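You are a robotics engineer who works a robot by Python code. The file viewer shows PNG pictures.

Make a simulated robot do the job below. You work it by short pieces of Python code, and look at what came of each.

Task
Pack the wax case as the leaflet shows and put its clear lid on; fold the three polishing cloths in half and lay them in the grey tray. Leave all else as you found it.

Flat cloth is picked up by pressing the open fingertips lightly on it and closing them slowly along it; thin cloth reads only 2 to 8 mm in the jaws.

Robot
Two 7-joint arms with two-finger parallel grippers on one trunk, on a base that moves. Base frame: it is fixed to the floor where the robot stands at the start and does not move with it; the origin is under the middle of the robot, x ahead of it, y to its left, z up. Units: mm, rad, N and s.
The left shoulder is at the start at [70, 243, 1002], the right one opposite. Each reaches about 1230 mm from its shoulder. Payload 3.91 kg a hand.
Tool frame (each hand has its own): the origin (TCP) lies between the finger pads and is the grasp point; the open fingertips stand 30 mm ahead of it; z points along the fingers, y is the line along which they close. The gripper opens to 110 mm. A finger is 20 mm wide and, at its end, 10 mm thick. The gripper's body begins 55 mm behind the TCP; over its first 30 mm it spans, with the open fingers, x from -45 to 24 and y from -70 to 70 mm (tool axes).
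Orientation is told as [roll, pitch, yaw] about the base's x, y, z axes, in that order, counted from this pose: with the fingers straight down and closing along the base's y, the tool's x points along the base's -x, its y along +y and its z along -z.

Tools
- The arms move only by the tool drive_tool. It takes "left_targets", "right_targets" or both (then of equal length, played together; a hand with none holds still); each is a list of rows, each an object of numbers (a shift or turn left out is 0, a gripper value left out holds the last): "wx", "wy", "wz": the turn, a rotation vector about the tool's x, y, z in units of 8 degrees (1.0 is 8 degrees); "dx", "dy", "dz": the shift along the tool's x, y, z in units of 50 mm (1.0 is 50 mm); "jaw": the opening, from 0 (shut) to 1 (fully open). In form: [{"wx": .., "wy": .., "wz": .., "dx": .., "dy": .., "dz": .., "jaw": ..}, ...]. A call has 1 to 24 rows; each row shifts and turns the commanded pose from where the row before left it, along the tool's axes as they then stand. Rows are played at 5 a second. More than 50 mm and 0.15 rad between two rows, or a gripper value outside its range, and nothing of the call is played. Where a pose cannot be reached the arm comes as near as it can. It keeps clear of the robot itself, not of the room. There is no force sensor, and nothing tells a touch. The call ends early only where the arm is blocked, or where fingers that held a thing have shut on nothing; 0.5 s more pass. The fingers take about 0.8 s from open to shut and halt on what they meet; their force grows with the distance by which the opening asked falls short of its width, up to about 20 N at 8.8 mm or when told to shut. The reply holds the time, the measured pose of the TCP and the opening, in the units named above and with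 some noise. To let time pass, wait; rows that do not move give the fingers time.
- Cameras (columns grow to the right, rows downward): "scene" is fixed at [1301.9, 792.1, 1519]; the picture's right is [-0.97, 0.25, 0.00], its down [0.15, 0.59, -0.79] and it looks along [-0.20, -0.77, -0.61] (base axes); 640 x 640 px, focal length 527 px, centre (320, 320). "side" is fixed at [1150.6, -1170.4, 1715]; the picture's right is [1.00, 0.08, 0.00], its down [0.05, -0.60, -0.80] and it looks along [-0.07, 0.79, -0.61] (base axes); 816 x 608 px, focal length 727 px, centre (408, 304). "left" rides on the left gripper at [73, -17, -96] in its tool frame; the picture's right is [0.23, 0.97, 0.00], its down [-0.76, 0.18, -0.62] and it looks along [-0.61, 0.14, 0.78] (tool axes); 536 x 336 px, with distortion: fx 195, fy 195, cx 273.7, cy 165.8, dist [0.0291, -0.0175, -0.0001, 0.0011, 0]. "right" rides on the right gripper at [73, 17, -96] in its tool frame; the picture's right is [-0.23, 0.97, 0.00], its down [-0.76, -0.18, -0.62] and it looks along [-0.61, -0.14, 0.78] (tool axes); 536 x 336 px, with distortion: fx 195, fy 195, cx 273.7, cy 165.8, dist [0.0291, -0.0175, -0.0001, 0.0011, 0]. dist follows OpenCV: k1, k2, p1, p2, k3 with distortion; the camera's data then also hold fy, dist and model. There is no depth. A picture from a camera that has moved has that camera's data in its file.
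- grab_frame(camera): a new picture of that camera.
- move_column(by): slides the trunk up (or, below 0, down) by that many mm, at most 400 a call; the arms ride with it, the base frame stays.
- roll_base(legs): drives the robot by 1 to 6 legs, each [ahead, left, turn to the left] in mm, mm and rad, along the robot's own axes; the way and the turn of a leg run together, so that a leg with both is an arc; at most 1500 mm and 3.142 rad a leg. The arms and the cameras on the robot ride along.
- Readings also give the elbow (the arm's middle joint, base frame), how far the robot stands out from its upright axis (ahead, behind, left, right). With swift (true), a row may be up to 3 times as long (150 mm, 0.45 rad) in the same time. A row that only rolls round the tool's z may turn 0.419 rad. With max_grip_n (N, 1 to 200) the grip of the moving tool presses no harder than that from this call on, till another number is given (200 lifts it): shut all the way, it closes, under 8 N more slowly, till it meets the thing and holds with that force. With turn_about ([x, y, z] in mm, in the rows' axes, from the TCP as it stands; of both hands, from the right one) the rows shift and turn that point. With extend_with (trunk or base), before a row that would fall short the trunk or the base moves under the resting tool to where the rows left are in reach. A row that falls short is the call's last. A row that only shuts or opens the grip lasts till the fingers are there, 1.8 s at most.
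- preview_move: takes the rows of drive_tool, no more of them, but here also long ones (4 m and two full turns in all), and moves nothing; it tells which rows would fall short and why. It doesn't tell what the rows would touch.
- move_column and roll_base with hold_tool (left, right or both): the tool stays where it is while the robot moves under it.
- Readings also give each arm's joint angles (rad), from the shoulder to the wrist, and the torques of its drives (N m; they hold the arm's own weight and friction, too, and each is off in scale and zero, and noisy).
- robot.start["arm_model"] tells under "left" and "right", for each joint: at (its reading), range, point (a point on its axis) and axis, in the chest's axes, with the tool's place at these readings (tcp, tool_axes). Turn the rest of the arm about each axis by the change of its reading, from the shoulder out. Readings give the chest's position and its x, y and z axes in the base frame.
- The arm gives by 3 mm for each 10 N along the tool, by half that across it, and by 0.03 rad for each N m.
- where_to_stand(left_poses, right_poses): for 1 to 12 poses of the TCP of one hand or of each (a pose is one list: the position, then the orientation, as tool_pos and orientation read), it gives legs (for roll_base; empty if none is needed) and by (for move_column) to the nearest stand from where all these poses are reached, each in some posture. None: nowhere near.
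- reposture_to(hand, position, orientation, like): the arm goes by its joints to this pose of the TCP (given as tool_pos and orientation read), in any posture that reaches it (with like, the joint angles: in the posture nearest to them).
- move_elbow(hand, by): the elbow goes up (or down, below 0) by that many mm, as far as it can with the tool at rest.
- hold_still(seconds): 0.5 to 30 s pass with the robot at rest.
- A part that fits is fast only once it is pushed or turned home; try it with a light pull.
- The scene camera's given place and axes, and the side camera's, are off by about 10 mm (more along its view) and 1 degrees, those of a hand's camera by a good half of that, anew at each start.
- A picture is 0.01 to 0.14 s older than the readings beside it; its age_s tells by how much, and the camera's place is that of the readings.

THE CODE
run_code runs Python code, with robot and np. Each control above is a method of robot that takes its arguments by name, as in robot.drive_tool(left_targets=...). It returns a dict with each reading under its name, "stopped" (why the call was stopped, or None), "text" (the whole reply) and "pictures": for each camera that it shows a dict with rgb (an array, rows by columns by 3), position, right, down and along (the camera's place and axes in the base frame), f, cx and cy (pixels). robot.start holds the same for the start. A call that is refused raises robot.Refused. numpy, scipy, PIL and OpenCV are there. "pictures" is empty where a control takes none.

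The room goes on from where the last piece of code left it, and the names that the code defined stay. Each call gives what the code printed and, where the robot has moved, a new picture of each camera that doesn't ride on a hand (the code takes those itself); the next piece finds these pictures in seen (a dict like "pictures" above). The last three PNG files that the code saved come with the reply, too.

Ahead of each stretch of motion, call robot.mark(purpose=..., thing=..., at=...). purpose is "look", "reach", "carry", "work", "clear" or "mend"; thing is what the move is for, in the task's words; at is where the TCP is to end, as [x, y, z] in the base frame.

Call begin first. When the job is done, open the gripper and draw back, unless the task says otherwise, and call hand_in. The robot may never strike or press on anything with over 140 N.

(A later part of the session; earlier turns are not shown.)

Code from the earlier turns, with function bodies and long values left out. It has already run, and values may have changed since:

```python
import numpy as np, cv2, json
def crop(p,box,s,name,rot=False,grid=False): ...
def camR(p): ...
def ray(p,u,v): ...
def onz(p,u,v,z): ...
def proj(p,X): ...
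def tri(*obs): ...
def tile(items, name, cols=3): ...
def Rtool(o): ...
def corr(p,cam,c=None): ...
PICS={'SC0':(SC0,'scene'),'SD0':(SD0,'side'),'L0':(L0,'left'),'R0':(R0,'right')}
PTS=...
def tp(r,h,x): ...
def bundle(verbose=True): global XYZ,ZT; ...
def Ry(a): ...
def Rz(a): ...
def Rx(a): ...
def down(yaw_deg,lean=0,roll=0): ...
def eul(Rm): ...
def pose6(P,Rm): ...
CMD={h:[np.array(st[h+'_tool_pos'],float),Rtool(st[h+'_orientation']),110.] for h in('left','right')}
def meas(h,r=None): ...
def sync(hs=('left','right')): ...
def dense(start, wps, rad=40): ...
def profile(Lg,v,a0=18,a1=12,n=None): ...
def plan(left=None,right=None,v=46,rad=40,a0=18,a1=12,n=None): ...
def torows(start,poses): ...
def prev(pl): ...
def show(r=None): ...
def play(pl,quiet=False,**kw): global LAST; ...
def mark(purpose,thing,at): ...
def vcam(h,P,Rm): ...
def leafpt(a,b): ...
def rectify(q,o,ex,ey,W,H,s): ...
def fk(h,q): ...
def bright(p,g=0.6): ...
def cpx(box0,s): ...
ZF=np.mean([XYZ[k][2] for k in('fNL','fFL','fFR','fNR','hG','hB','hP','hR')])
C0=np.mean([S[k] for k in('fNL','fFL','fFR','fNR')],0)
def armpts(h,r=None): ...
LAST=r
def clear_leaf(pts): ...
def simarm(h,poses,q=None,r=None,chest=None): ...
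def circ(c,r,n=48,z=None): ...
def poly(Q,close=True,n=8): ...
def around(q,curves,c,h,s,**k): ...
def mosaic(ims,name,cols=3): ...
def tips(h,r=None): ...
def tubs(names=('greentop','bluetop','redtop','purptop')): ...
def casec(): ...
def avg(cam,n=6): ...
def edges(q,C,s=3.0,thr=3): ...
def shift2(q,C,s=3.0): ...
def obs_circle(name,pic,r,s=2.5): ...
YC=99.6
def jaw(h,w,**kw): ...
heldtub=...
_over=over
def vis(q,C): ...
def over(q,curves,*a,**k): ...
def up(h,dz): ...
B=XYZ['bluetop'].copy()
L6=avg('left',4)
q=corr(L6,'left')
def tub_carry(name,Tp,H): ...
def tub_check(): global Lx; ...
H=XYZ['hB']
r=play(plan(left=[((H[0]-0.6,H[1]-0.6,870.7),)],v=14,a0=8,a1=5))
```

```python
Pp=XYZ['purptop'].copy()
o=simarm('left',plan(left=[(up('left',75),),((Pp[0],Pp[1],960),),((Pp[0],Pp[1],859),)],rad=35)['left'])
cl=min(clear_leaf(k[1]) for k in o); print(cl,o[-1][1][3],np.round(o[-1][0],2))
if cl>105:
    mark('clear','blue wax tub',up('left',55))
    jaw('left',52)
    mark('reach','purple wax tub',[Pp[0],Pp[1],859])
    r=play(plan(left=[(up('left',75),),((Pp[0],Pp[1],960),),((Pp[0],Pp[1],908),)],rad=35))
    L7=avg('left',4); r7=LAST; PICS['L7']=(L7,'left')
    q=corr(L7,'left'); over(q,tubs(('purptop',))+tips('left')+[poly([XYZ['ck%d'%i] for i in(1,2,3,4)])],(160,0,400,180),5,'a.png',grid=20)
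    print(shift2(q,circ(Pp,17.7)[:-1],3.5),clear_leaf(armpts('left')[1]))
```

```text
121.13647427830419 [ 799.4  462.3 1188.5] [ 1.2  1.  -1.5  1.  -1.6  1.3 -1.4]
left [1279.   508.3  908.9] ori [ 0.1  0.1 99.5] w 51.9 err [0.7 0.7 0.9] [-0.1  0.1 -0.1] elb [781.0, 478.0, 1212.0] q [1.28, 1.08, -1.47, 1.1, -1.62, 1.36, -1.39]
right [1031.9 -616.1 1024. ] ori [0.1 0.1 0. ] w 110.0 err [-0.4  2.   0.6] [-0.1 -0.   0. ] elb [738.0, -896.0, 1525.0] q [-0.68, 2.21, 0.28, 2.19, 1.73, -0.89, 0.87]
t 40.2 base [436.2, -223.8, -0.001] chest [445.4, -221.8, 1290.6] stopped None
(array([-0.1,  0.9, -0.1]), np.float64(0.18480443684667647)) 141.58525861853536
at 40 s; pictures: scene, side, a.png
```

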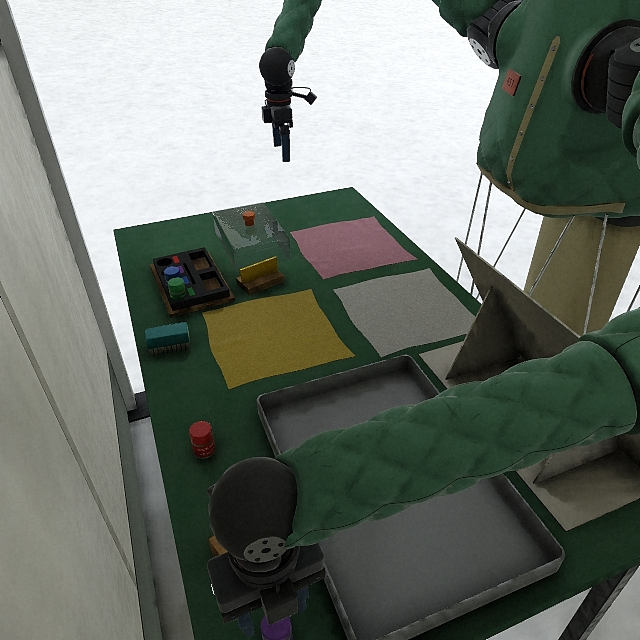

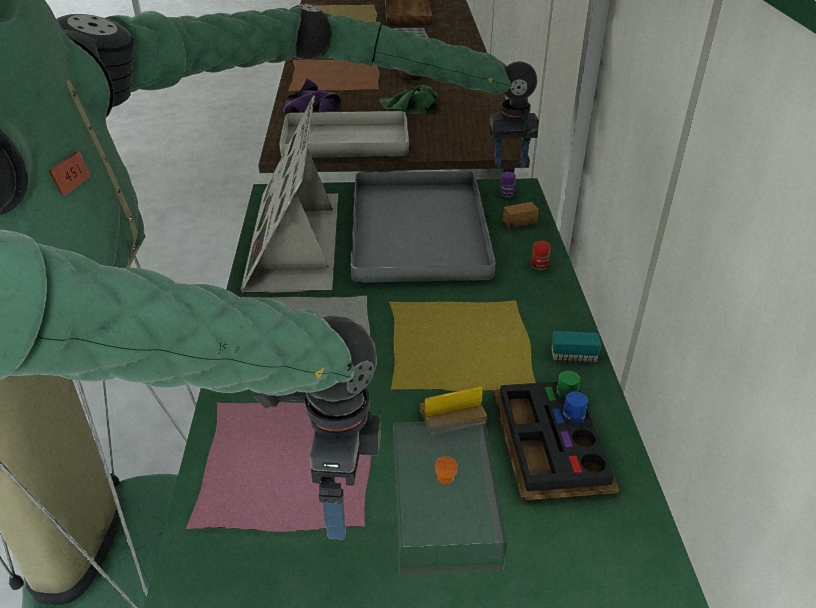

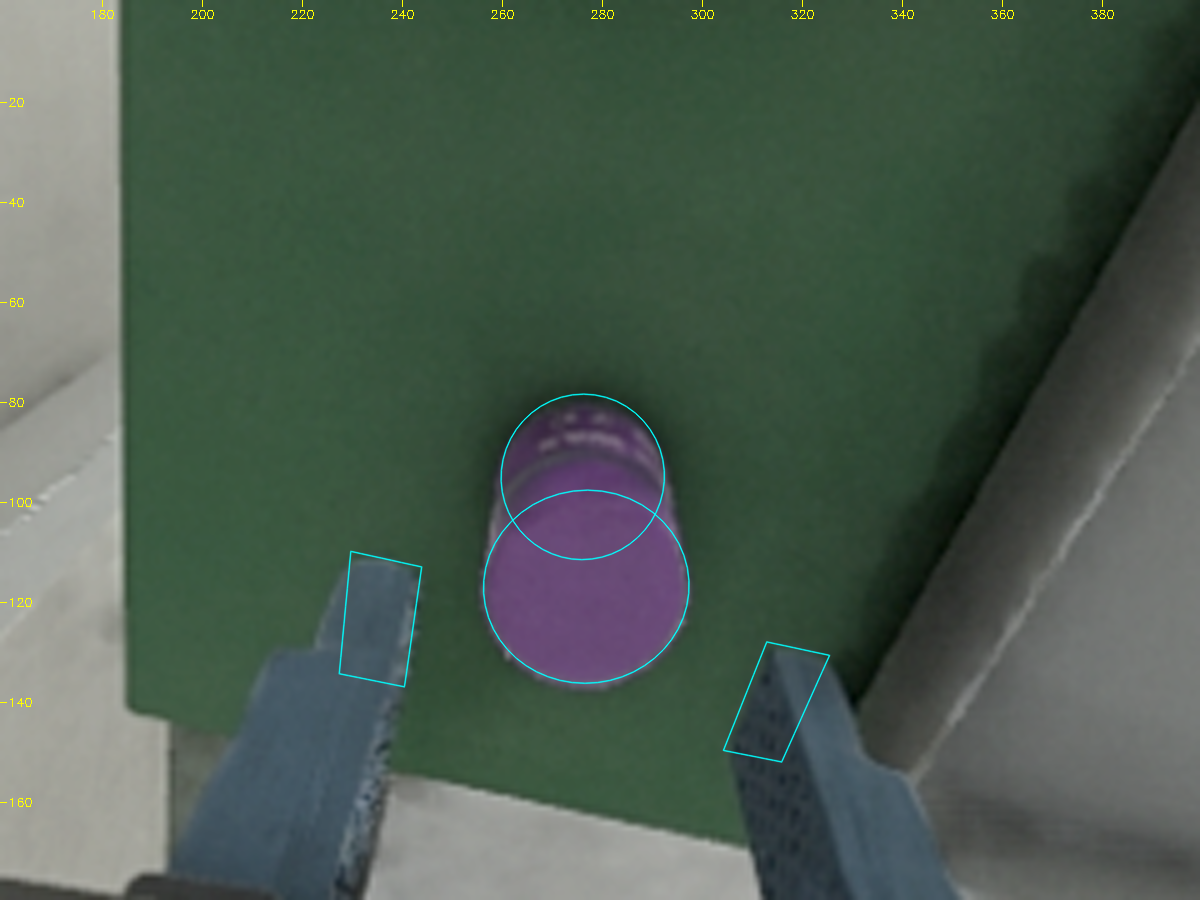

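```python
tub_carry('purple wax tub',Pp+[0,0.7,0],XYZ['hP']+[0,0.3,0]); tub_check()
q=corr(Lx,'left'); print('hR shift',shift2(q,circ(XYZ['hR'],19)[:-1],3))
```

```text
grip 35.0 [1278.7, 509.0, 860.3] 120.71044250806246
left [1373.1 -349.5  905.8] ori [-0.2  0.  99.6] w 35.0 err [0.3 1.6 0.8] [ 0.  -0.2 -0. ] elb [1033.0, 27.0, 1170.0] q [1.34, 0.08, -1.54, 1.0, -1.78, 1.45, -0.48]
right [1031.9 -618.4 1023.2] ori [0.2 0.1 0. ] w 110.0 err [-0.4 -0.3 -0.2] [0. 0. 0.] elb [739.0, -893.9, 1527.0] q [-0.68, 2.21, 0.28, 2.2, 1.72, -0.89, 0.88]
t 49.5 base [436.2, -223.8, -0.001] chest [447.6, -228.5, 1290.8] stopped None
tub top shift (array([0.2, 0.7, 0.6]), np.float64(0.3727195470506852))
hR shift (array([-0.5,  1.1,  0.4]), np.float64(0.19624011563052918))
at 49 s; pictures: scene, side, a.png
```

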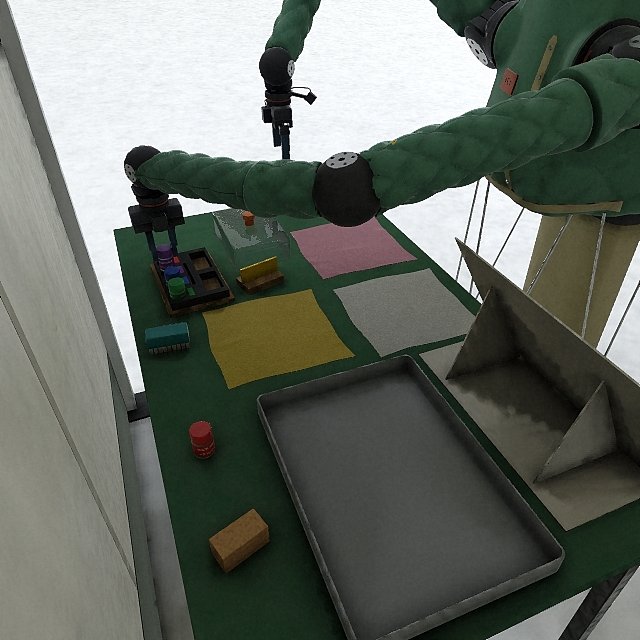

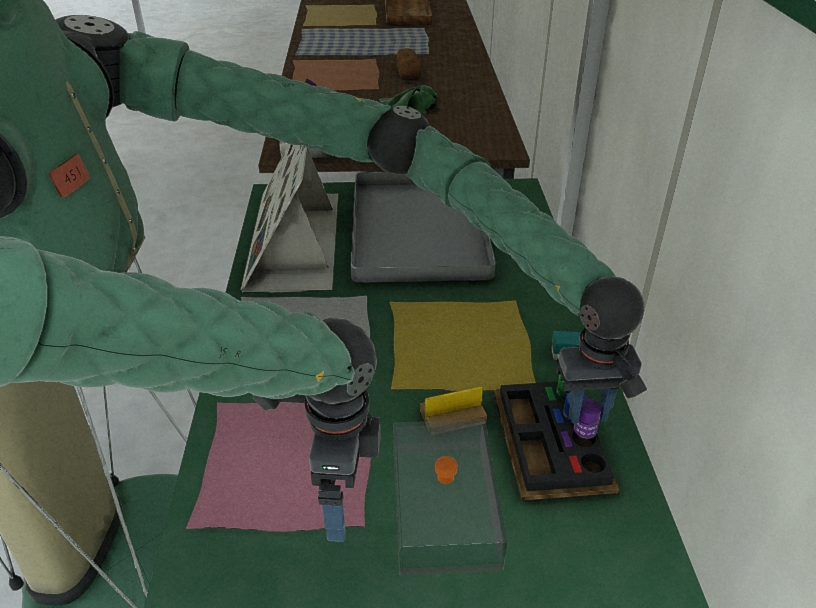

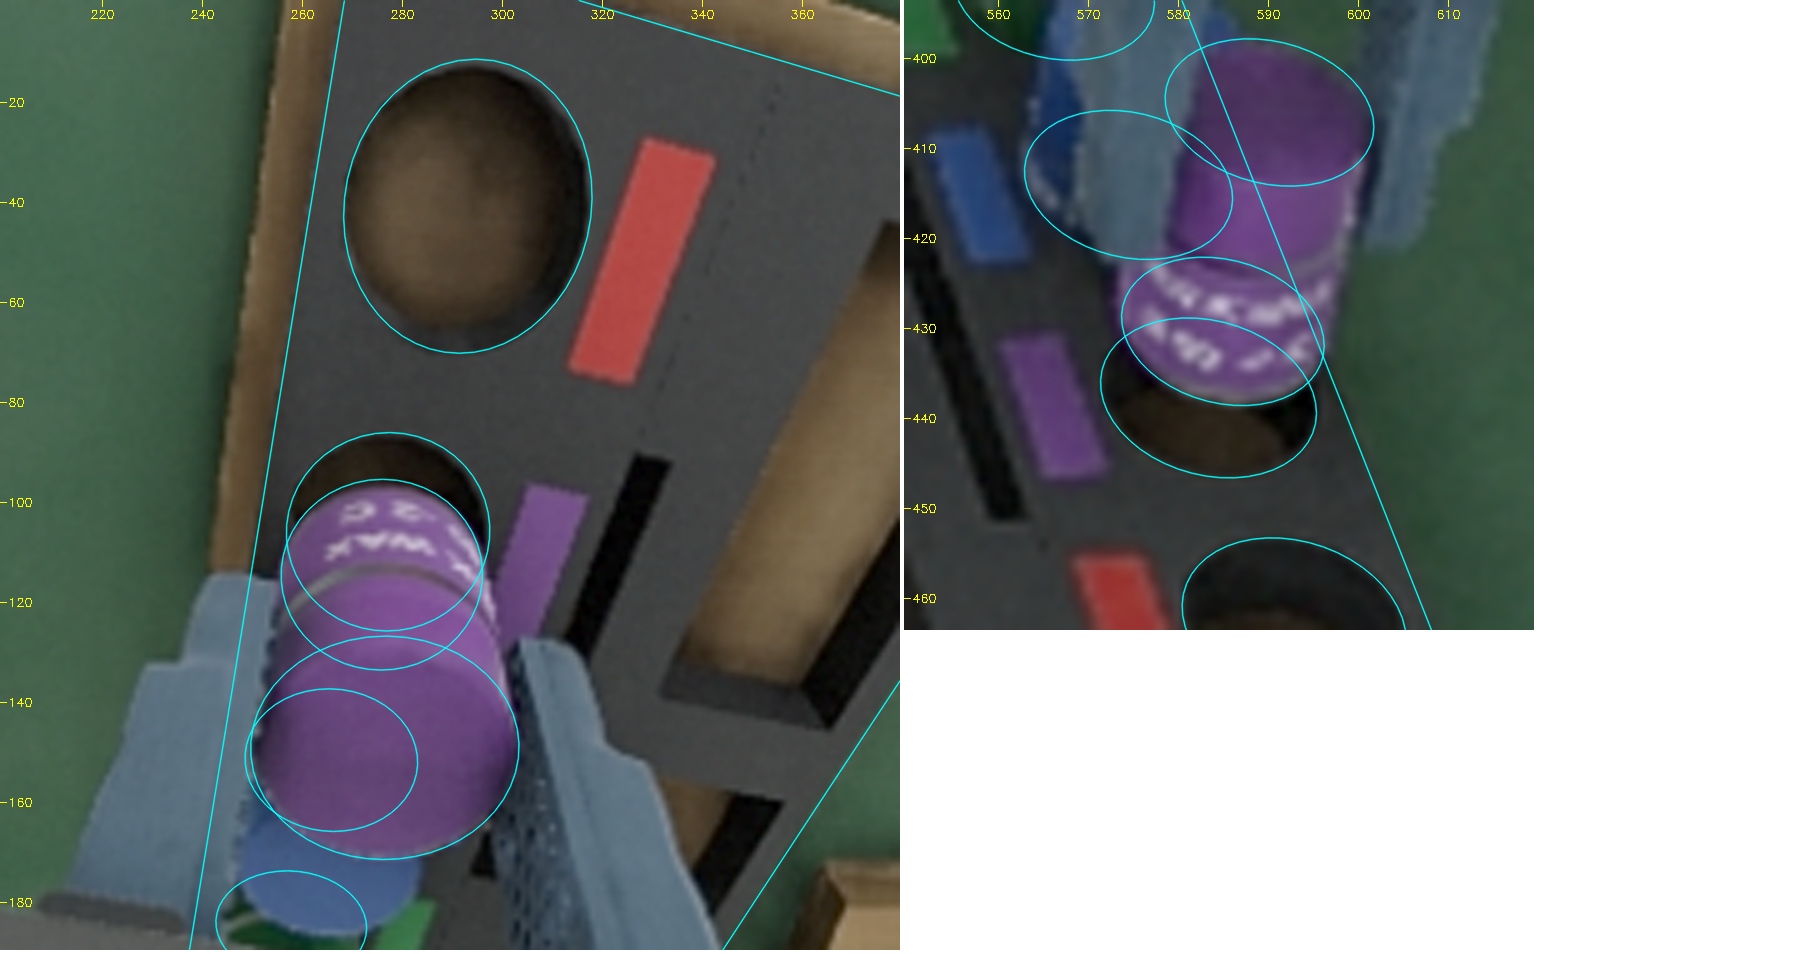

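```python
PICS['L8']=(Lx,'left'); obs_circle('hR','L8',19); a=cpx((200,0),5)
for k,v in dict(slotR=a(654,457),redlab=a(642,260),bNL=a(832,729)).items(): PTS[k][1]['L8']=v
r=play(plan(left=[((1372.7,-352.2,871.3),)],v=14,a0=8,a1=5)); tub_check(); print(r['left_joint torques'])
q=corr(Lx,'left'); x,e=shift2(q,heldtub(LAST)[0][:-1],2.5)
seated=r['left_tool_pos'][2]<872.8 and np.hypot(x[0],x[1])<2 and r['left_joint torques'][0]>44
print('seated',seated)
if seated:
    Rd=XYZ['redtop'].copy()
    mark('clear','purple wax tub',up('left',55))
    jaw('left',52)
    mark('reach','red wax tub',[Rd[0],Rd[1],859])
    r=play(plan(left=[(up('left',75),),((Rd[0],Rd[1],950),),((Rd[0],Rd[1],908),)],rad=35))
    L9=avg('left',4); r9=LAST; PICS['L9']=(L9,'left')
    q=corr(L9,'left'); over(q,tubs(('redtop',))+tips('left'),(160,0,400,180),4,'b.png',grid=20)
    print(shift2(q,circ(Rd,17.7)[:-1],3.5),clear_leaf(armpts('left')[1]))
```

```text
hR L8 shift [-0.47, 1.1, 0.41] res 0.20
left [1373.3 -350.4  872.1] ori [-0.2  0.  99.6] w 35.0 err [0.6 1.8 0.8] [ 0.  -0.2 -0. ] elb [1029.0, 18.0, 1154.0] q [1.31, 0.07, -1.55, 0.96, -1.79, 1.41, -0.5]
right [1031.8 -618.2 1023.4] ori [0.2 0.1 0. ] w 110.0 err [-0.5 -0.1  0. ] [0. 0. 0.] elb [739.0, -893.9, 1527.0] q [-0.68, 2.21, 0.28, 2.2, 1.72, -0.89, 0.88]
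t 50.5 base [436.2, -223.8, -0.001] chest [447.5, -228.6, 1290.9] stopped None
tub top shift (array([0.1, 0.4, 0.3]), np.float64(0.24163851898550803))
[47.54, 7.28, 13.6, 5.77, -0.5, 0.85, -0.12]
seated True
left [1338.9  182.6  908.6] ori [-0.1 -0.1 99.6] w 51.9 err [-0.7 -0.3  0.6] [ 0.1 -0.1 -0. ] elb [882.0, 394.0, 1191.0] q [1.3, 0.83, -1.49, 1.35, -1.73, 1.4, -0.88]
right [1031.8 -617.4 1023.6] ori [0.2 0.1 0. ] w 110.0 err [-0.5  0.7  0.2] [0. 0. 0.] elb [738.0, -896.0, 1525.0] q [-0.68, 2.2, 0.27, 2.19, 1.72, -0.89, 0.87]
t 56.5 base [436.2, -223.8, -0.001] chest [446.2, -223.8, 1290.8] stopped None
(array([-0.9,  1.6,  0. ]), np.float64(0.14915508116294726)) 140.9970028201518
at 57 s; pictures: scene, side, a.png, b.png
```

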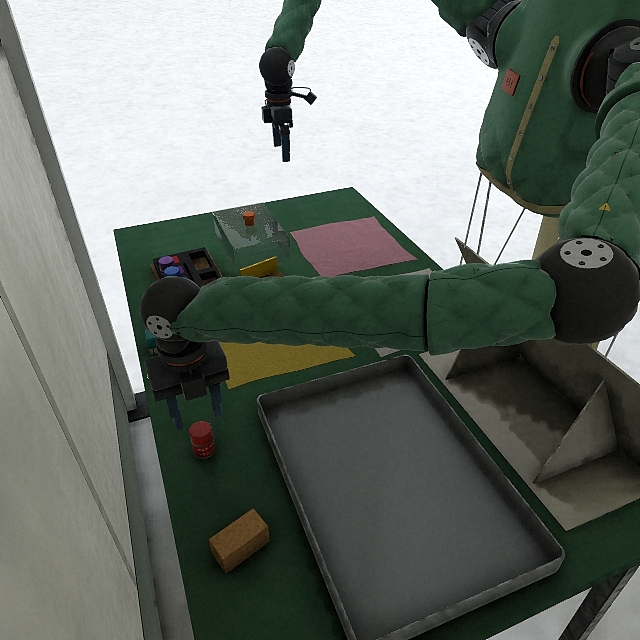

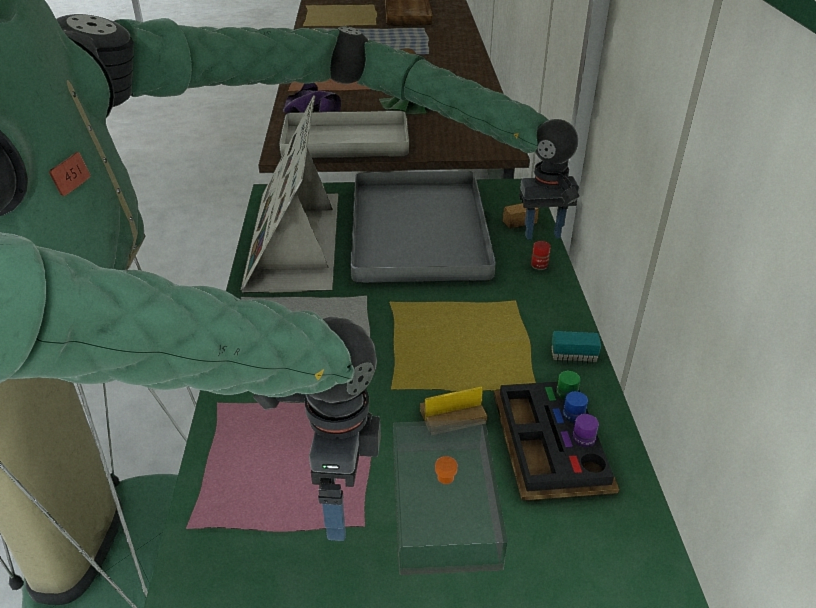

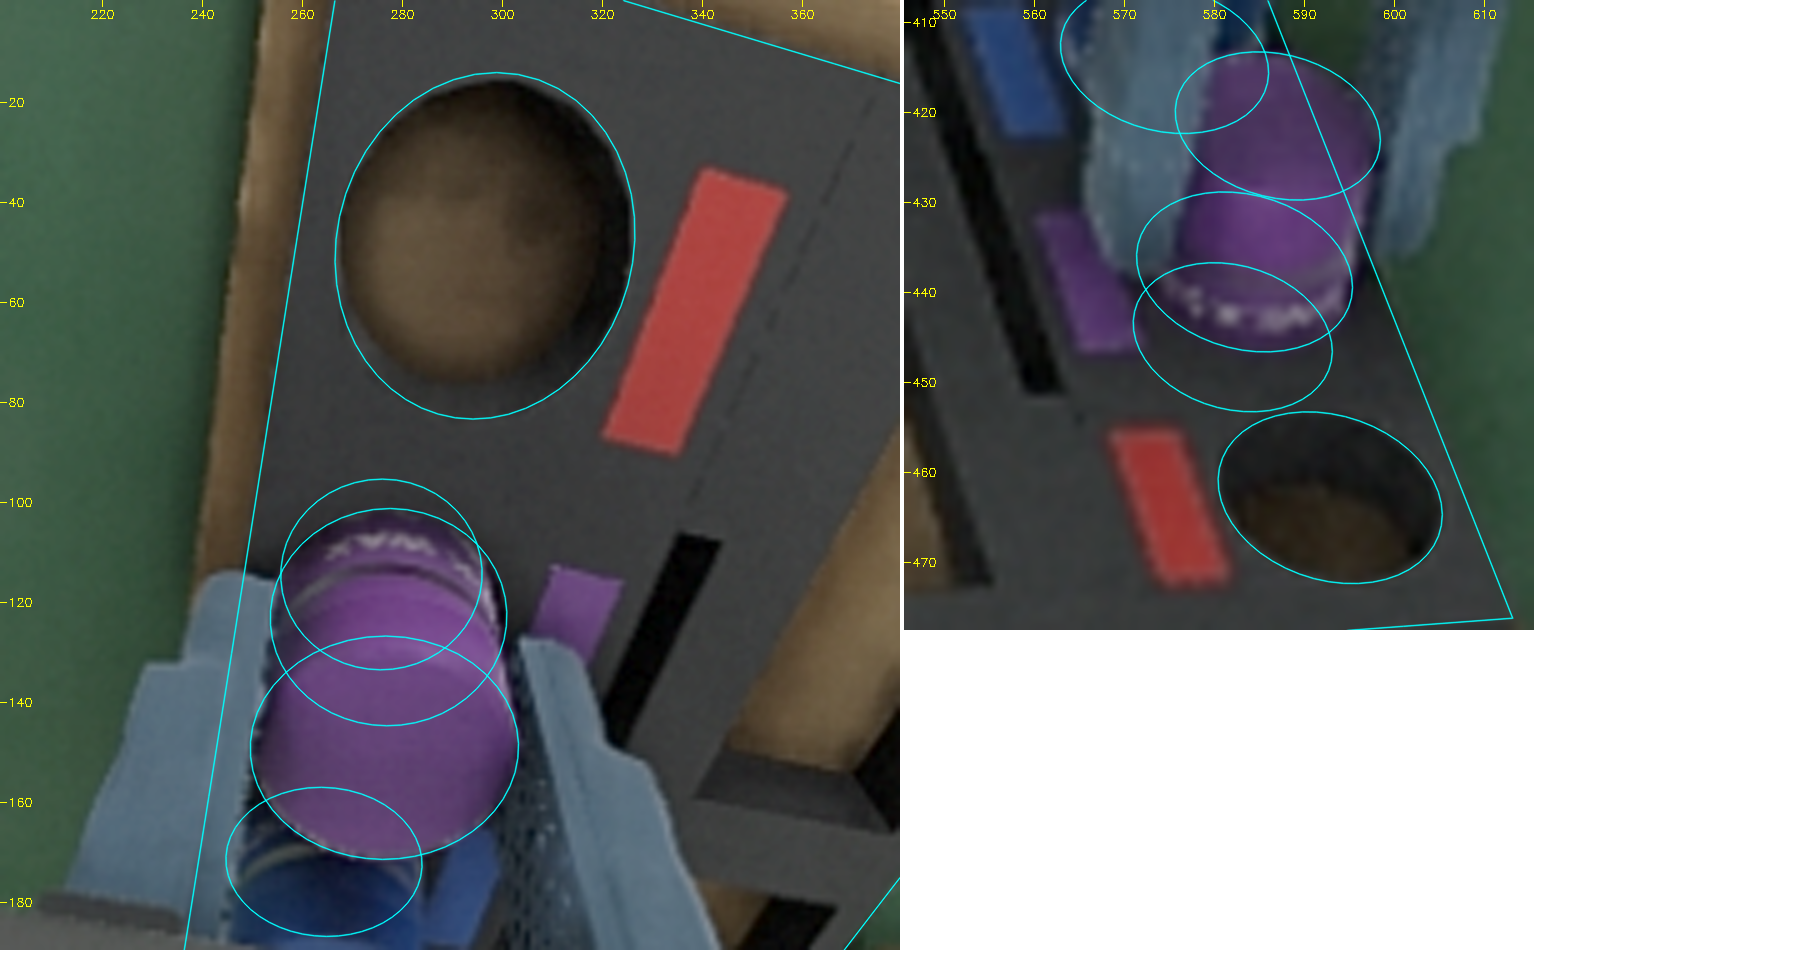

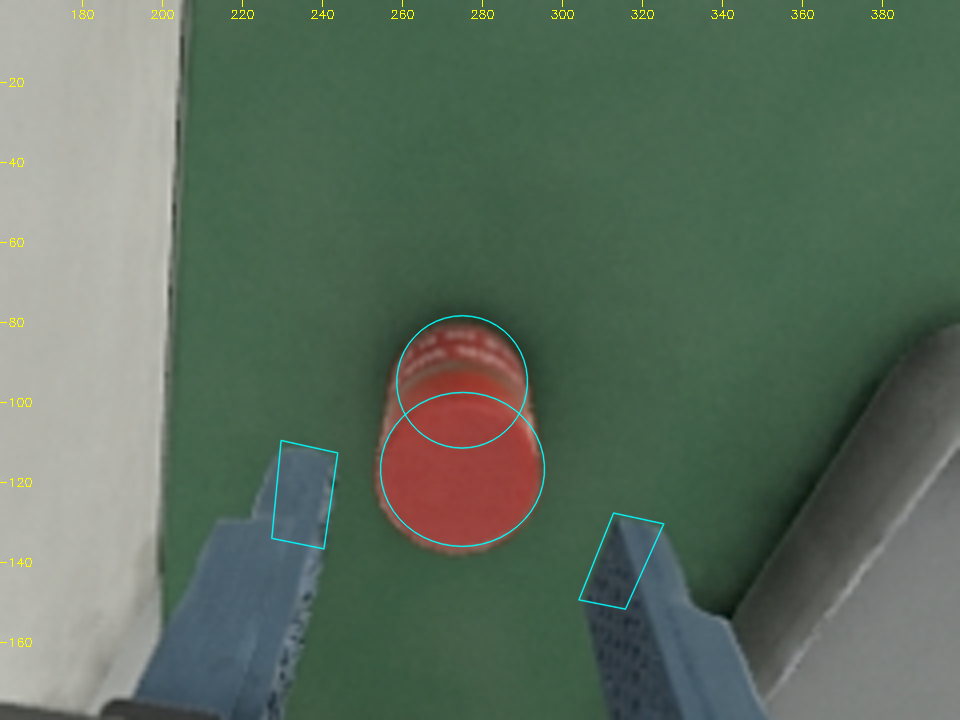

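```python
obs_circle('redtop','L9',17.7,3); obs_circle('purptop','L7',17.7,3); obs_circle('bluetop','L6',17.7,3); bundle(False)
print(XYZ['hR'],XYZ['redtop'])
tub_carry('red wax tub',Rd+[1.0,1.7,0],XYZ['hR']+[0,-0.3,0]); tub_check()
```

```text
redtop L9 shift [-0.94, 1.73, 0.08] res 0.18
purptop L7 shift [-0.12, 0.83, -0.09] res 0.18
bluetop L6 shift [-0.2, 0.59, 0.04] res 0.12
ZT 798.8 +- 0.5 rms 0.34438455078276725
scene [ 6.  -7.5  6.9] [ 0.5 -0.3 -0.7]
side [0.7 1.5 0.4] [ 0.1 -0.3 -0.1]
left [-2.3  4.6 -3.8] [ 0.1 -0.1  0. ]
right [ 4.3 -8.9 -1.8] [ 1.  -0.6 -0.2]
big [('known', 'L0', [0.8, 0.8])]
[1381.7 -402.   830.3] [1339.8  184.2  854.4]
grip 35.0 [1340.4, 184.3, 859.5] 123.3145879341509
left [1381.2 -404.2  904.6] ori [ 0.  -0.1 99.6] w 35.0 err [-0.5 -1.9 -0.4] [ 0.1  0.  -0. ] elb [1030.0, -38.0, 1173.0] q [1.35, -0.04, -1.54, 0.84, -1.77, 1.44, -0.51]
right [1031.6 -618.7 1023.3] ori [0.2 0.1 0. ] w 110.0 err [-0.7 -0.6 -0.1] [0. 0. 0.] elb [739.0, -894.0, 1527.0] q [-0.68, 2.21, 0.28, 2.2, 1.72, -0.9, 0.88]
t 63.3 base [436.2, -223.8, -0.001] chest [447.6, -229.2, 1290.5] stopped None
tub top shift (array([0.3, 0.9, 0.2]), np.float64(0.4624231878693077))
at 63 s; pictures: scene, side, a.png
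```

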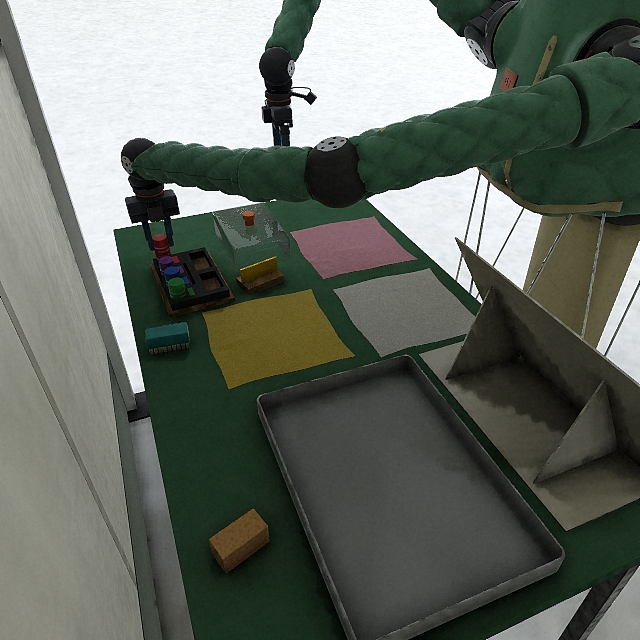

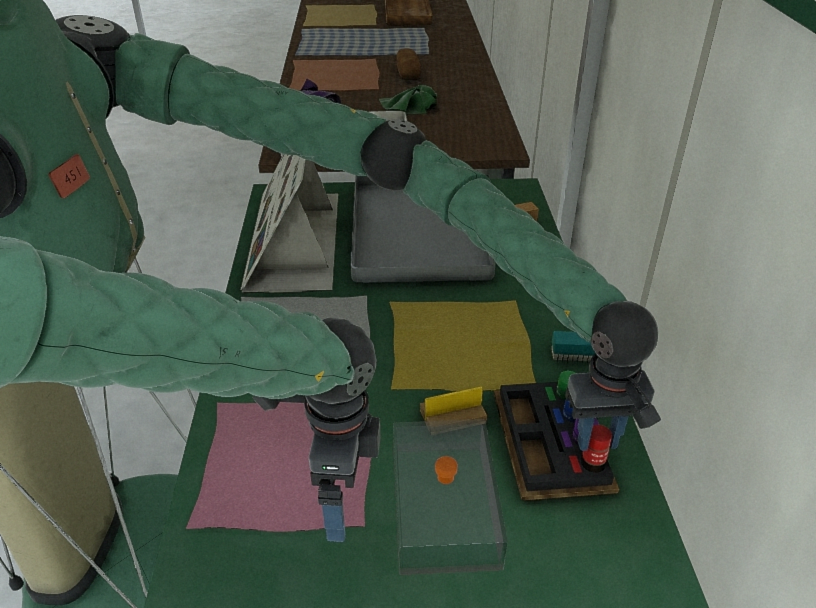

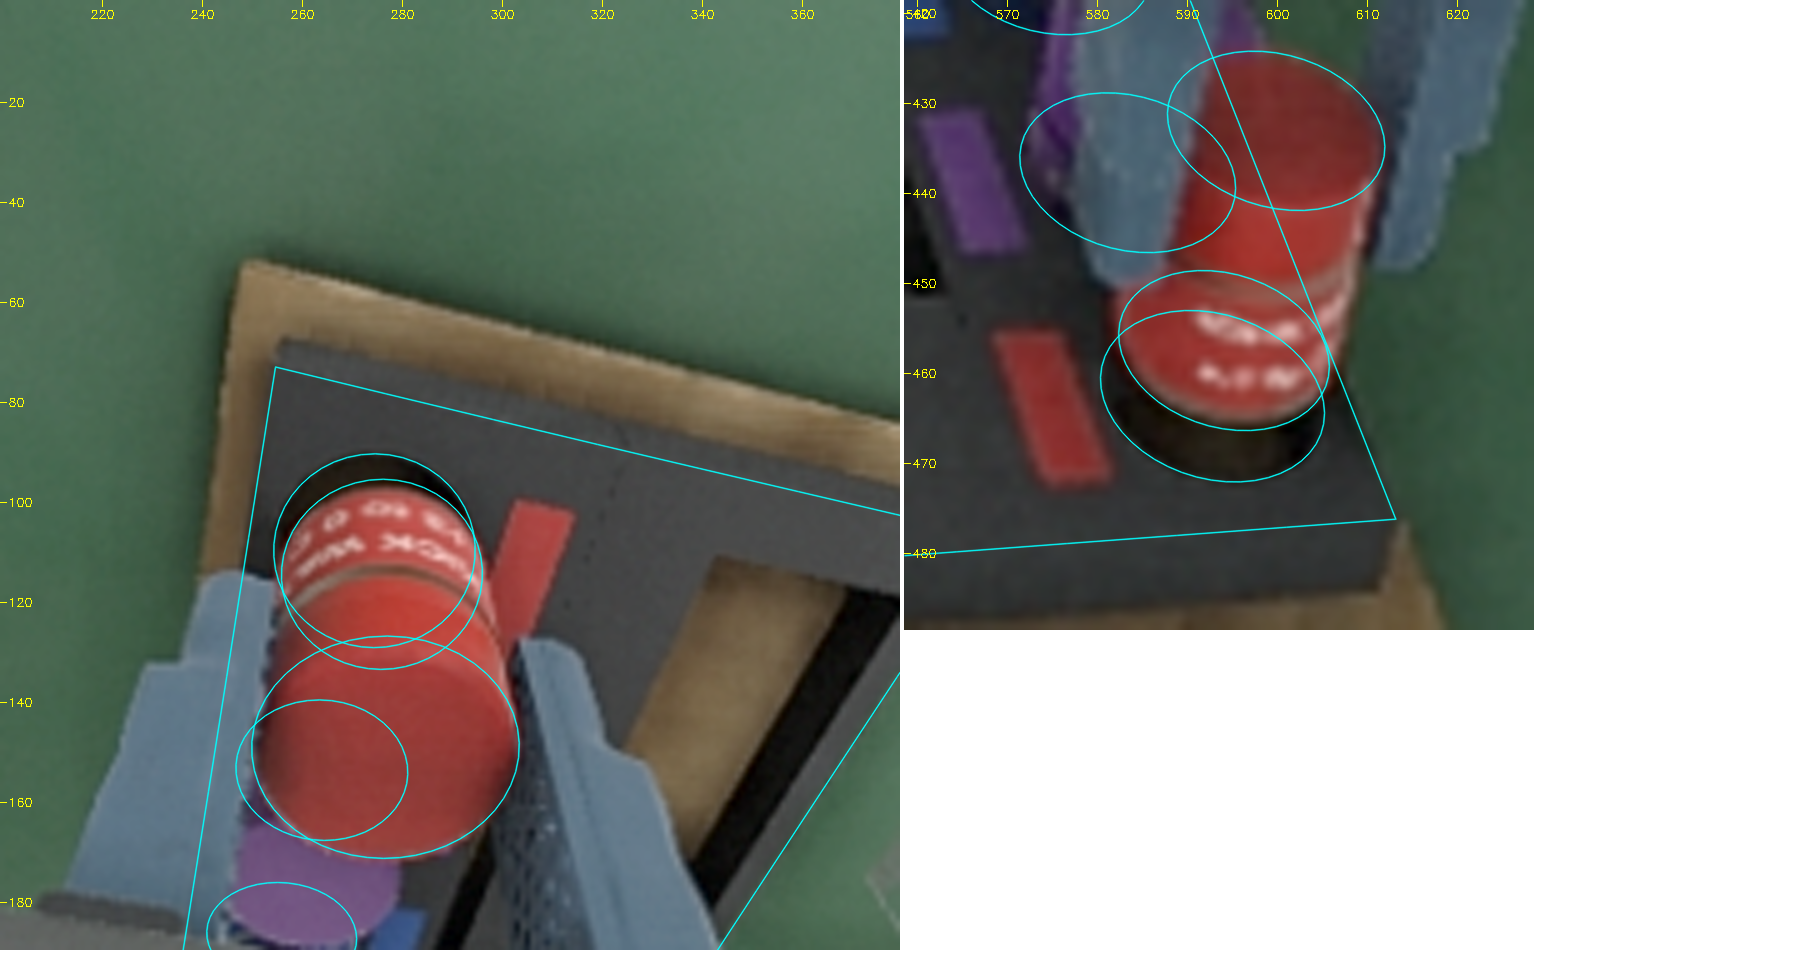

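```python
r=play(plan(left=[((1382.0,-401.2,871.0),)],v=14,a0=8,a1=5)); tub_check(); print(r['left_joint torques'])
q=corr(Lx,'left'); x,e=shift2(q,heldtub(LAST)[0][:-1],2.5)
seated=r['left_tool_pos'][2]<872.5 and np.hypot(x[0],x[1])<2 and r['left_joint torques'][0]>44
print('seated',seated)
Sn,Sf=XYZ['scrN'],XYZ['scrF']; Sm=(Sn+Sf)/2; ys=np.degrees(np.arctan2(*(Sf-Sn)[[1,0]])); print(Sn,Sf,ys,np.linalg.norm(Sf-Sn))
if seated:
    mark('clear','red wax tub',up('left',55))
    jaw('left',52)
    mark('reach','scraper',[Sm[0],Sm[1],868])
    r=play(plan(left=[(up('left',70),),((Sm[0],Sm[1],945),down(ys),30),((Sm[0],Sm[1],908),)],rad=30))
    L10=avg('left',4); r10=LAST; PICS['L10']=(L10,'left')
    q=corr(L10,'left'); over(q,[poly([Sn,Sf],False)]+tips('left'),(160,0,400,200),5,'b.png',grid=20)
```

```text
left [1381.6 -402.7  871. ] ori [ 0.  -0.1 99.6] w 35.0 err [-0.4 -1.5  0. ] [ 0.1  0.  -0. ] elb [1025.0, -46.0, 1157.0] q [1.32, -0.05, -1.56, 0.8, -1.78, 1.41, -0.53]
right [1031.8 -618.4 1023.4] ori [0.2 0.1 0. ] w 110.0 err [-0.5 -0.3  0. ] [0. 0. 0.] elb [739.0, -894.0, 1527.0] q [-0.68, 2.21, 0.28, 2.2, 1.72, -0.9, 0.88]
t 64.3 base [436.2, -223.8, -0.001] chest [447.5, -229.2, 1290.5] stopped None
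tub top shift (array([0.3, 0.9, 0.1]), np.float64(0.19415310630181903))
[48.01, 4.82, 13.31, 6.12, -0.33, 0.64, 0.07]
seated True
[1114.  -308.5  856.7] [1208.2 -273.9  857.5] 20.185307583298492 100.42013926133292
left [1161.  -291.7  908.4] ori [ 0.1  0.1 20.2] w 29.9 err [-0.1 -0.5  0.4] [0.1 0.1 0. ] elb [1007.0, 186.0, 1177.0] q [1.35, 0.38, -1.65, 1.71, -1.8, 1.44, -1.44]
right [1031.9 -618.2 1023.3] ori [0.2 0.1 0. ] w 110.0 err [-0.4 -0.1 -0.1] [0. 0. 0.] elb [739.0, -894.0, 1526.0] q [-0.68, 2.21, 0.28, 2.19, 1.72, -0.89, 0.88]
t 68.9 base [436.2, -223.8, -0.001] chest [446.5, -227.2, 1290.5] stopped None
at 69 s; pictures: scene, side, a.png, b.png
```

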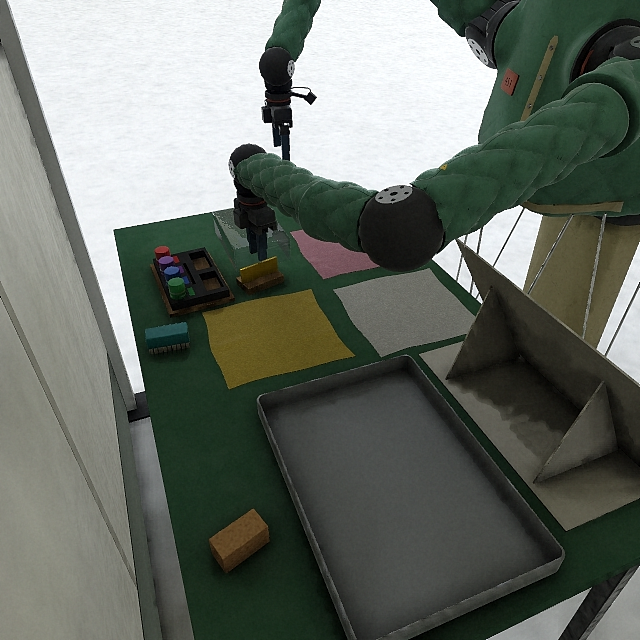

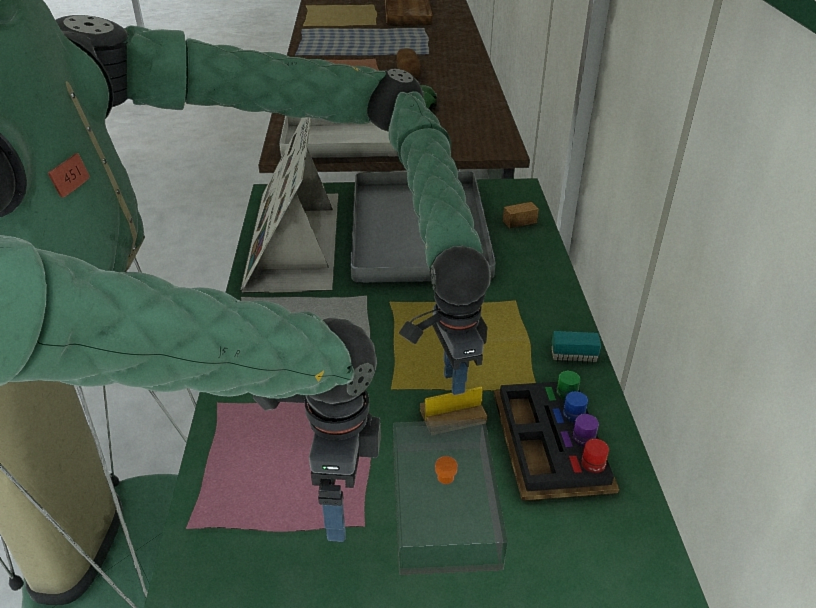

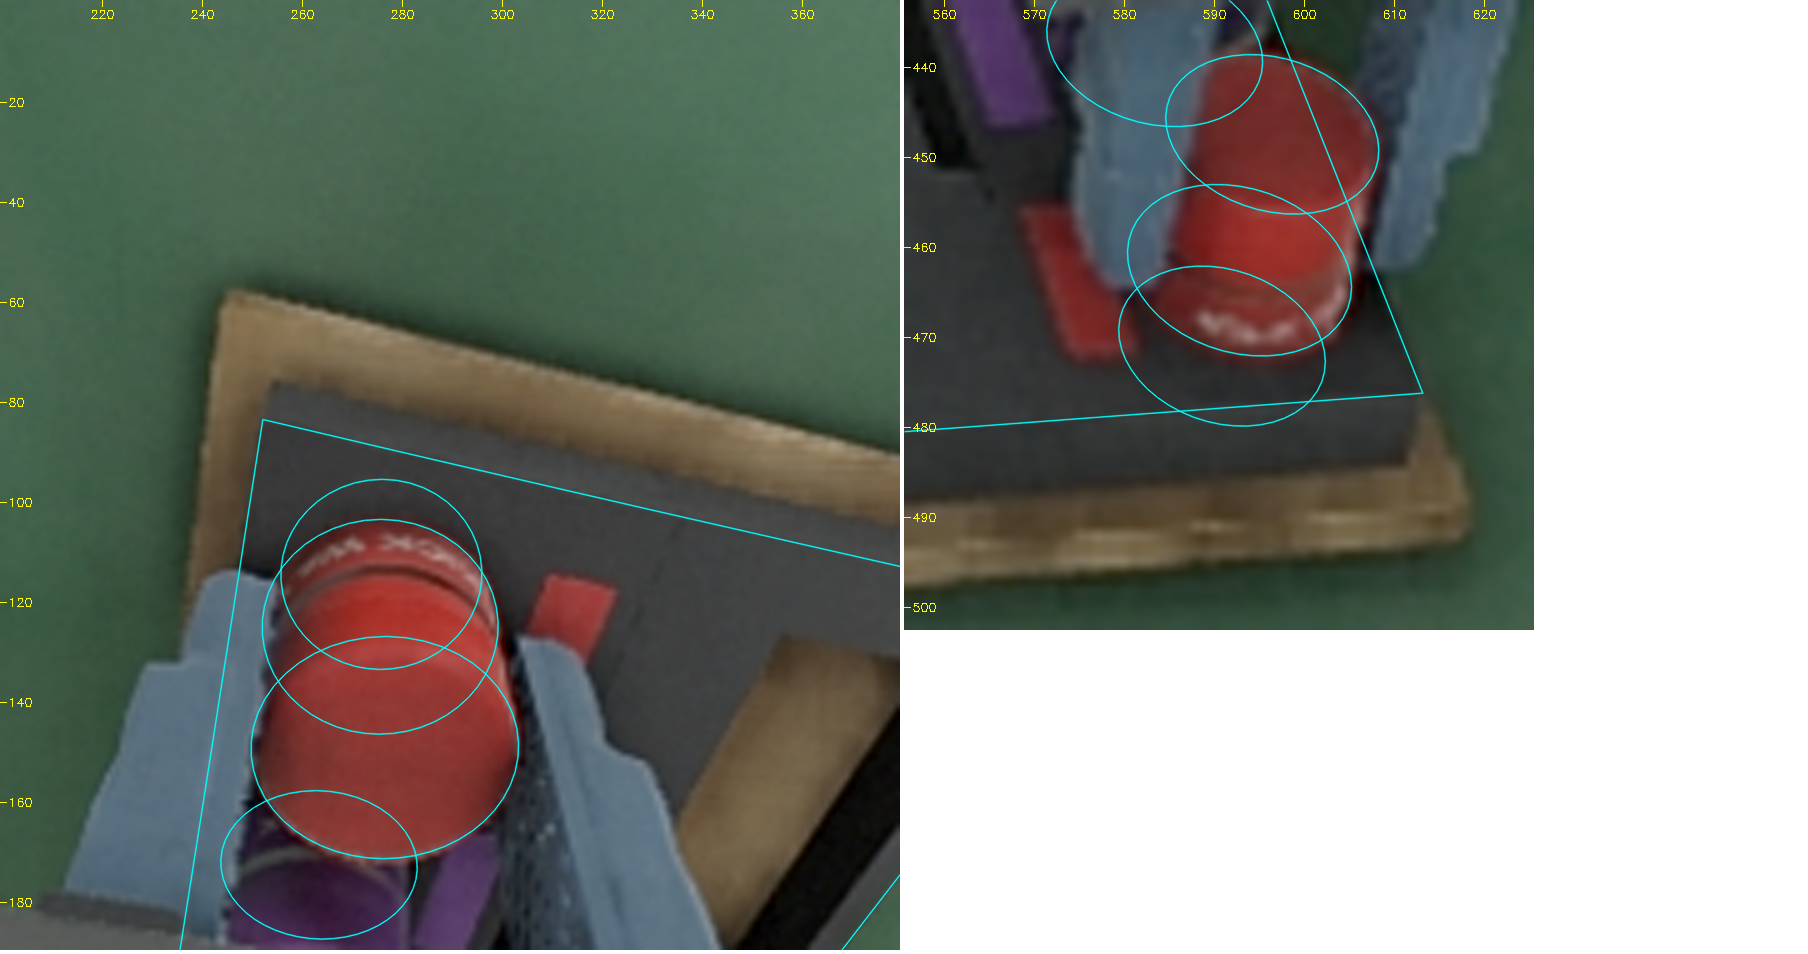

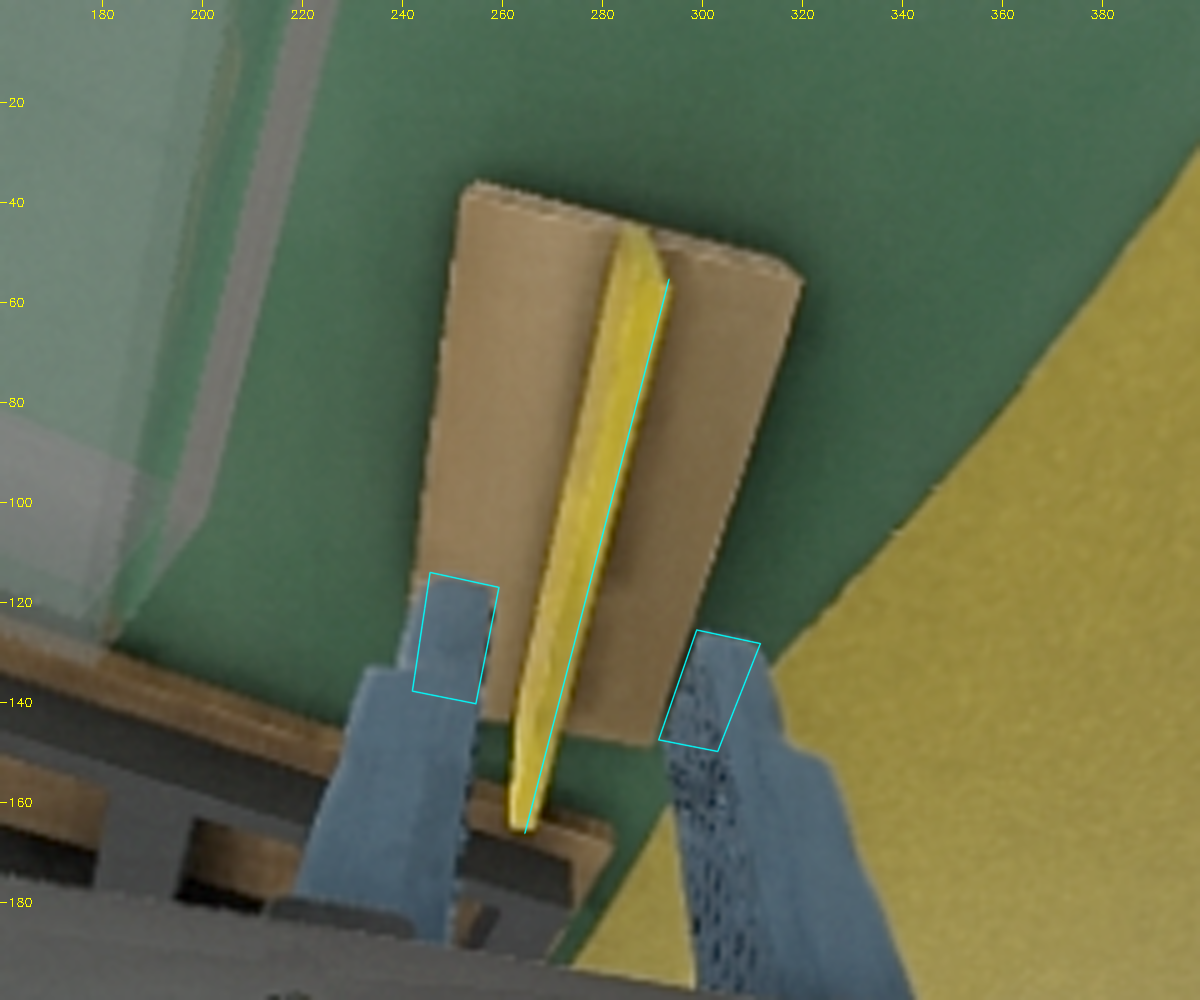

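```python
a=cpx((160,0),5)
PTS['scrN'][1]['L10']=a(660,285); PTS['scrF'][1]['L10']=a(523,830)
bundle(False)
Sn,Sf=XYZ['scrN'],XYZ['scrF']; Sm=(Sn+Sf)/2; ys=np.degrees(np.arctan2(*(Sf-Sn)[[1,0]])); print(Sn,Sf,ys,np.linalg.norm(Sf-Sn))
sl,sr=XYZ['slotL'],XYZ['slotR']; Sl=(sl+sr)/2; print(sl,sr,np.linalg.norm(sl-sr),np.degrees(np.arctan2(*(sl-sr)[[1,0]])), np.degrees(np.arctan2(*(XYZ['hG']-XYZ['hR'])[[1,0]])))
play(plan(left=[((Sm[0],Sm[1]+0.3,866),down(ys),20)],v=22),quiet=True)
r=jaw('left',0,max_grip_n=200); show(); rS=LAST
if 1<r['left_width']<7:
    mark('carry','scraper',[Sl[0],Sl[1],873])
    play(plan(left=[(up('left',40),),(up('left',85),),((Sl[0],Sl[1],951),down(YC)),((Sl[0],Sl[1],908),)],rad=24))
    L11=avg('left',6); r11=LAST; SD11=avg('side',8); SC11=avg('scene',8)
    def CF(x,y,z=None): return np.array([*(C0[:2]+(Rz(np.radians(YC-90))@[x,y,0])[:2]),ZF if z is None else z])
    ZF=830.3; C0=Sl-Rz(np.radians(YC-90))@[0.3,0,0]
    slot=[poly([CF(-3.2,51.5),CF(3.8,51.5),CF(3.8,-51.5),CF(-3.2,-51.5)])]
    def heldscr(r,z0=9,z1=61): return [poly([tp(r,'left',[x,0,z]) for x,z in((50,z0),(-50,z0),(-50,z1),(50,z1))])]
    over(corr(L11,'left'),slot+heldscr(r11),(200,0,380,200),5,'a.png',grid=20)
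    mosaic([around(corr(p,c),slot+heldscr(r11),Sl+[0,0,30],42,9) for p,c in((SD11,'side'),(SC11,'scene'))],'b.png',2)
```

```text
ZT 798.9 +- 0.5 rms 0.3654991870796754
scene [ 6.3 -7.5  7.2] [ 0.5 -0.2 -0.7]
side [1.  1.6 0.3] [ 0.1 -0.3 -0.1]
left [-2.   4.4 -4.3] [ 0.2 -0.1  0. ]
right [ 4.3 -9.  -1.6] [ 1.  -0.6 -0.2]
big [('known', 'L0', [0.8, 1.0]), ('known', 'L0', [-1.3, -0.2]), ('known', 'L0', [-1.3, 0.1])]
[1114.7 -308.9  856.9] [1208.  -274.2  857.4] 20.385997536404364 99.59680561782416
[1317.6 -282.5  830.6] [1334.9 -383.4  830.7] 102.44552613838401 99.72165698518094 99.81646785511269
left [1160.8 -292.2  867.1] ori [ 0.1 -0.2 20.2] w 4.2 err [-0.5 -0.9  1.1] [ 0.2 -0.1 -0.2] elb [1004.0, 180.0, 1156.0] q [1.31, 0.37, -1.67, 1.68, -1.84, 1.4, -1.44]
right [1031.8 -618.3 1023.3] ori [0.2 0.1 0. ] w 110.0 err [-0.5 -0.2 -0.1] [0. 0. 0.] elb [739.0, -894.0, 1526.0] q [-0.68, 2.21, 0.28, 2.19, 1.72, -0.89, 0.88]
t 70.8 base [436.2, -223.8, -0.001] chest [446.4, -227.3, 1290.5] stopped None
left [1325.9 -333.3  909. ] ori [ 0.1 -0.1 99.8] w 4.0 err [-0.3 -0.4  1. ] [0.1 0.1 0.2] elb [1028.0, 77.0, 1164.0] q [1.33, 0.18, -1.54, 1.2, -1.79, 1.47, -0.37]
right [1031.8 -618.3 1023.3] ori [0.2 0.1 0. ] w 110.0 err [-0.5 -0.2 -0.1] [0. 0. 0.] elb [739.0, -894.0, 1527.0] q [-0.68, 2.21, 0.28, 2.2, 1.72, -0.9, 0.88]
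t 74.2 base [436.2, -223.8, -0.001] chest [447.4, -228.1, 1290.6] stopped None
at 74 s; pictures: scene, side, a.png, b.png
```

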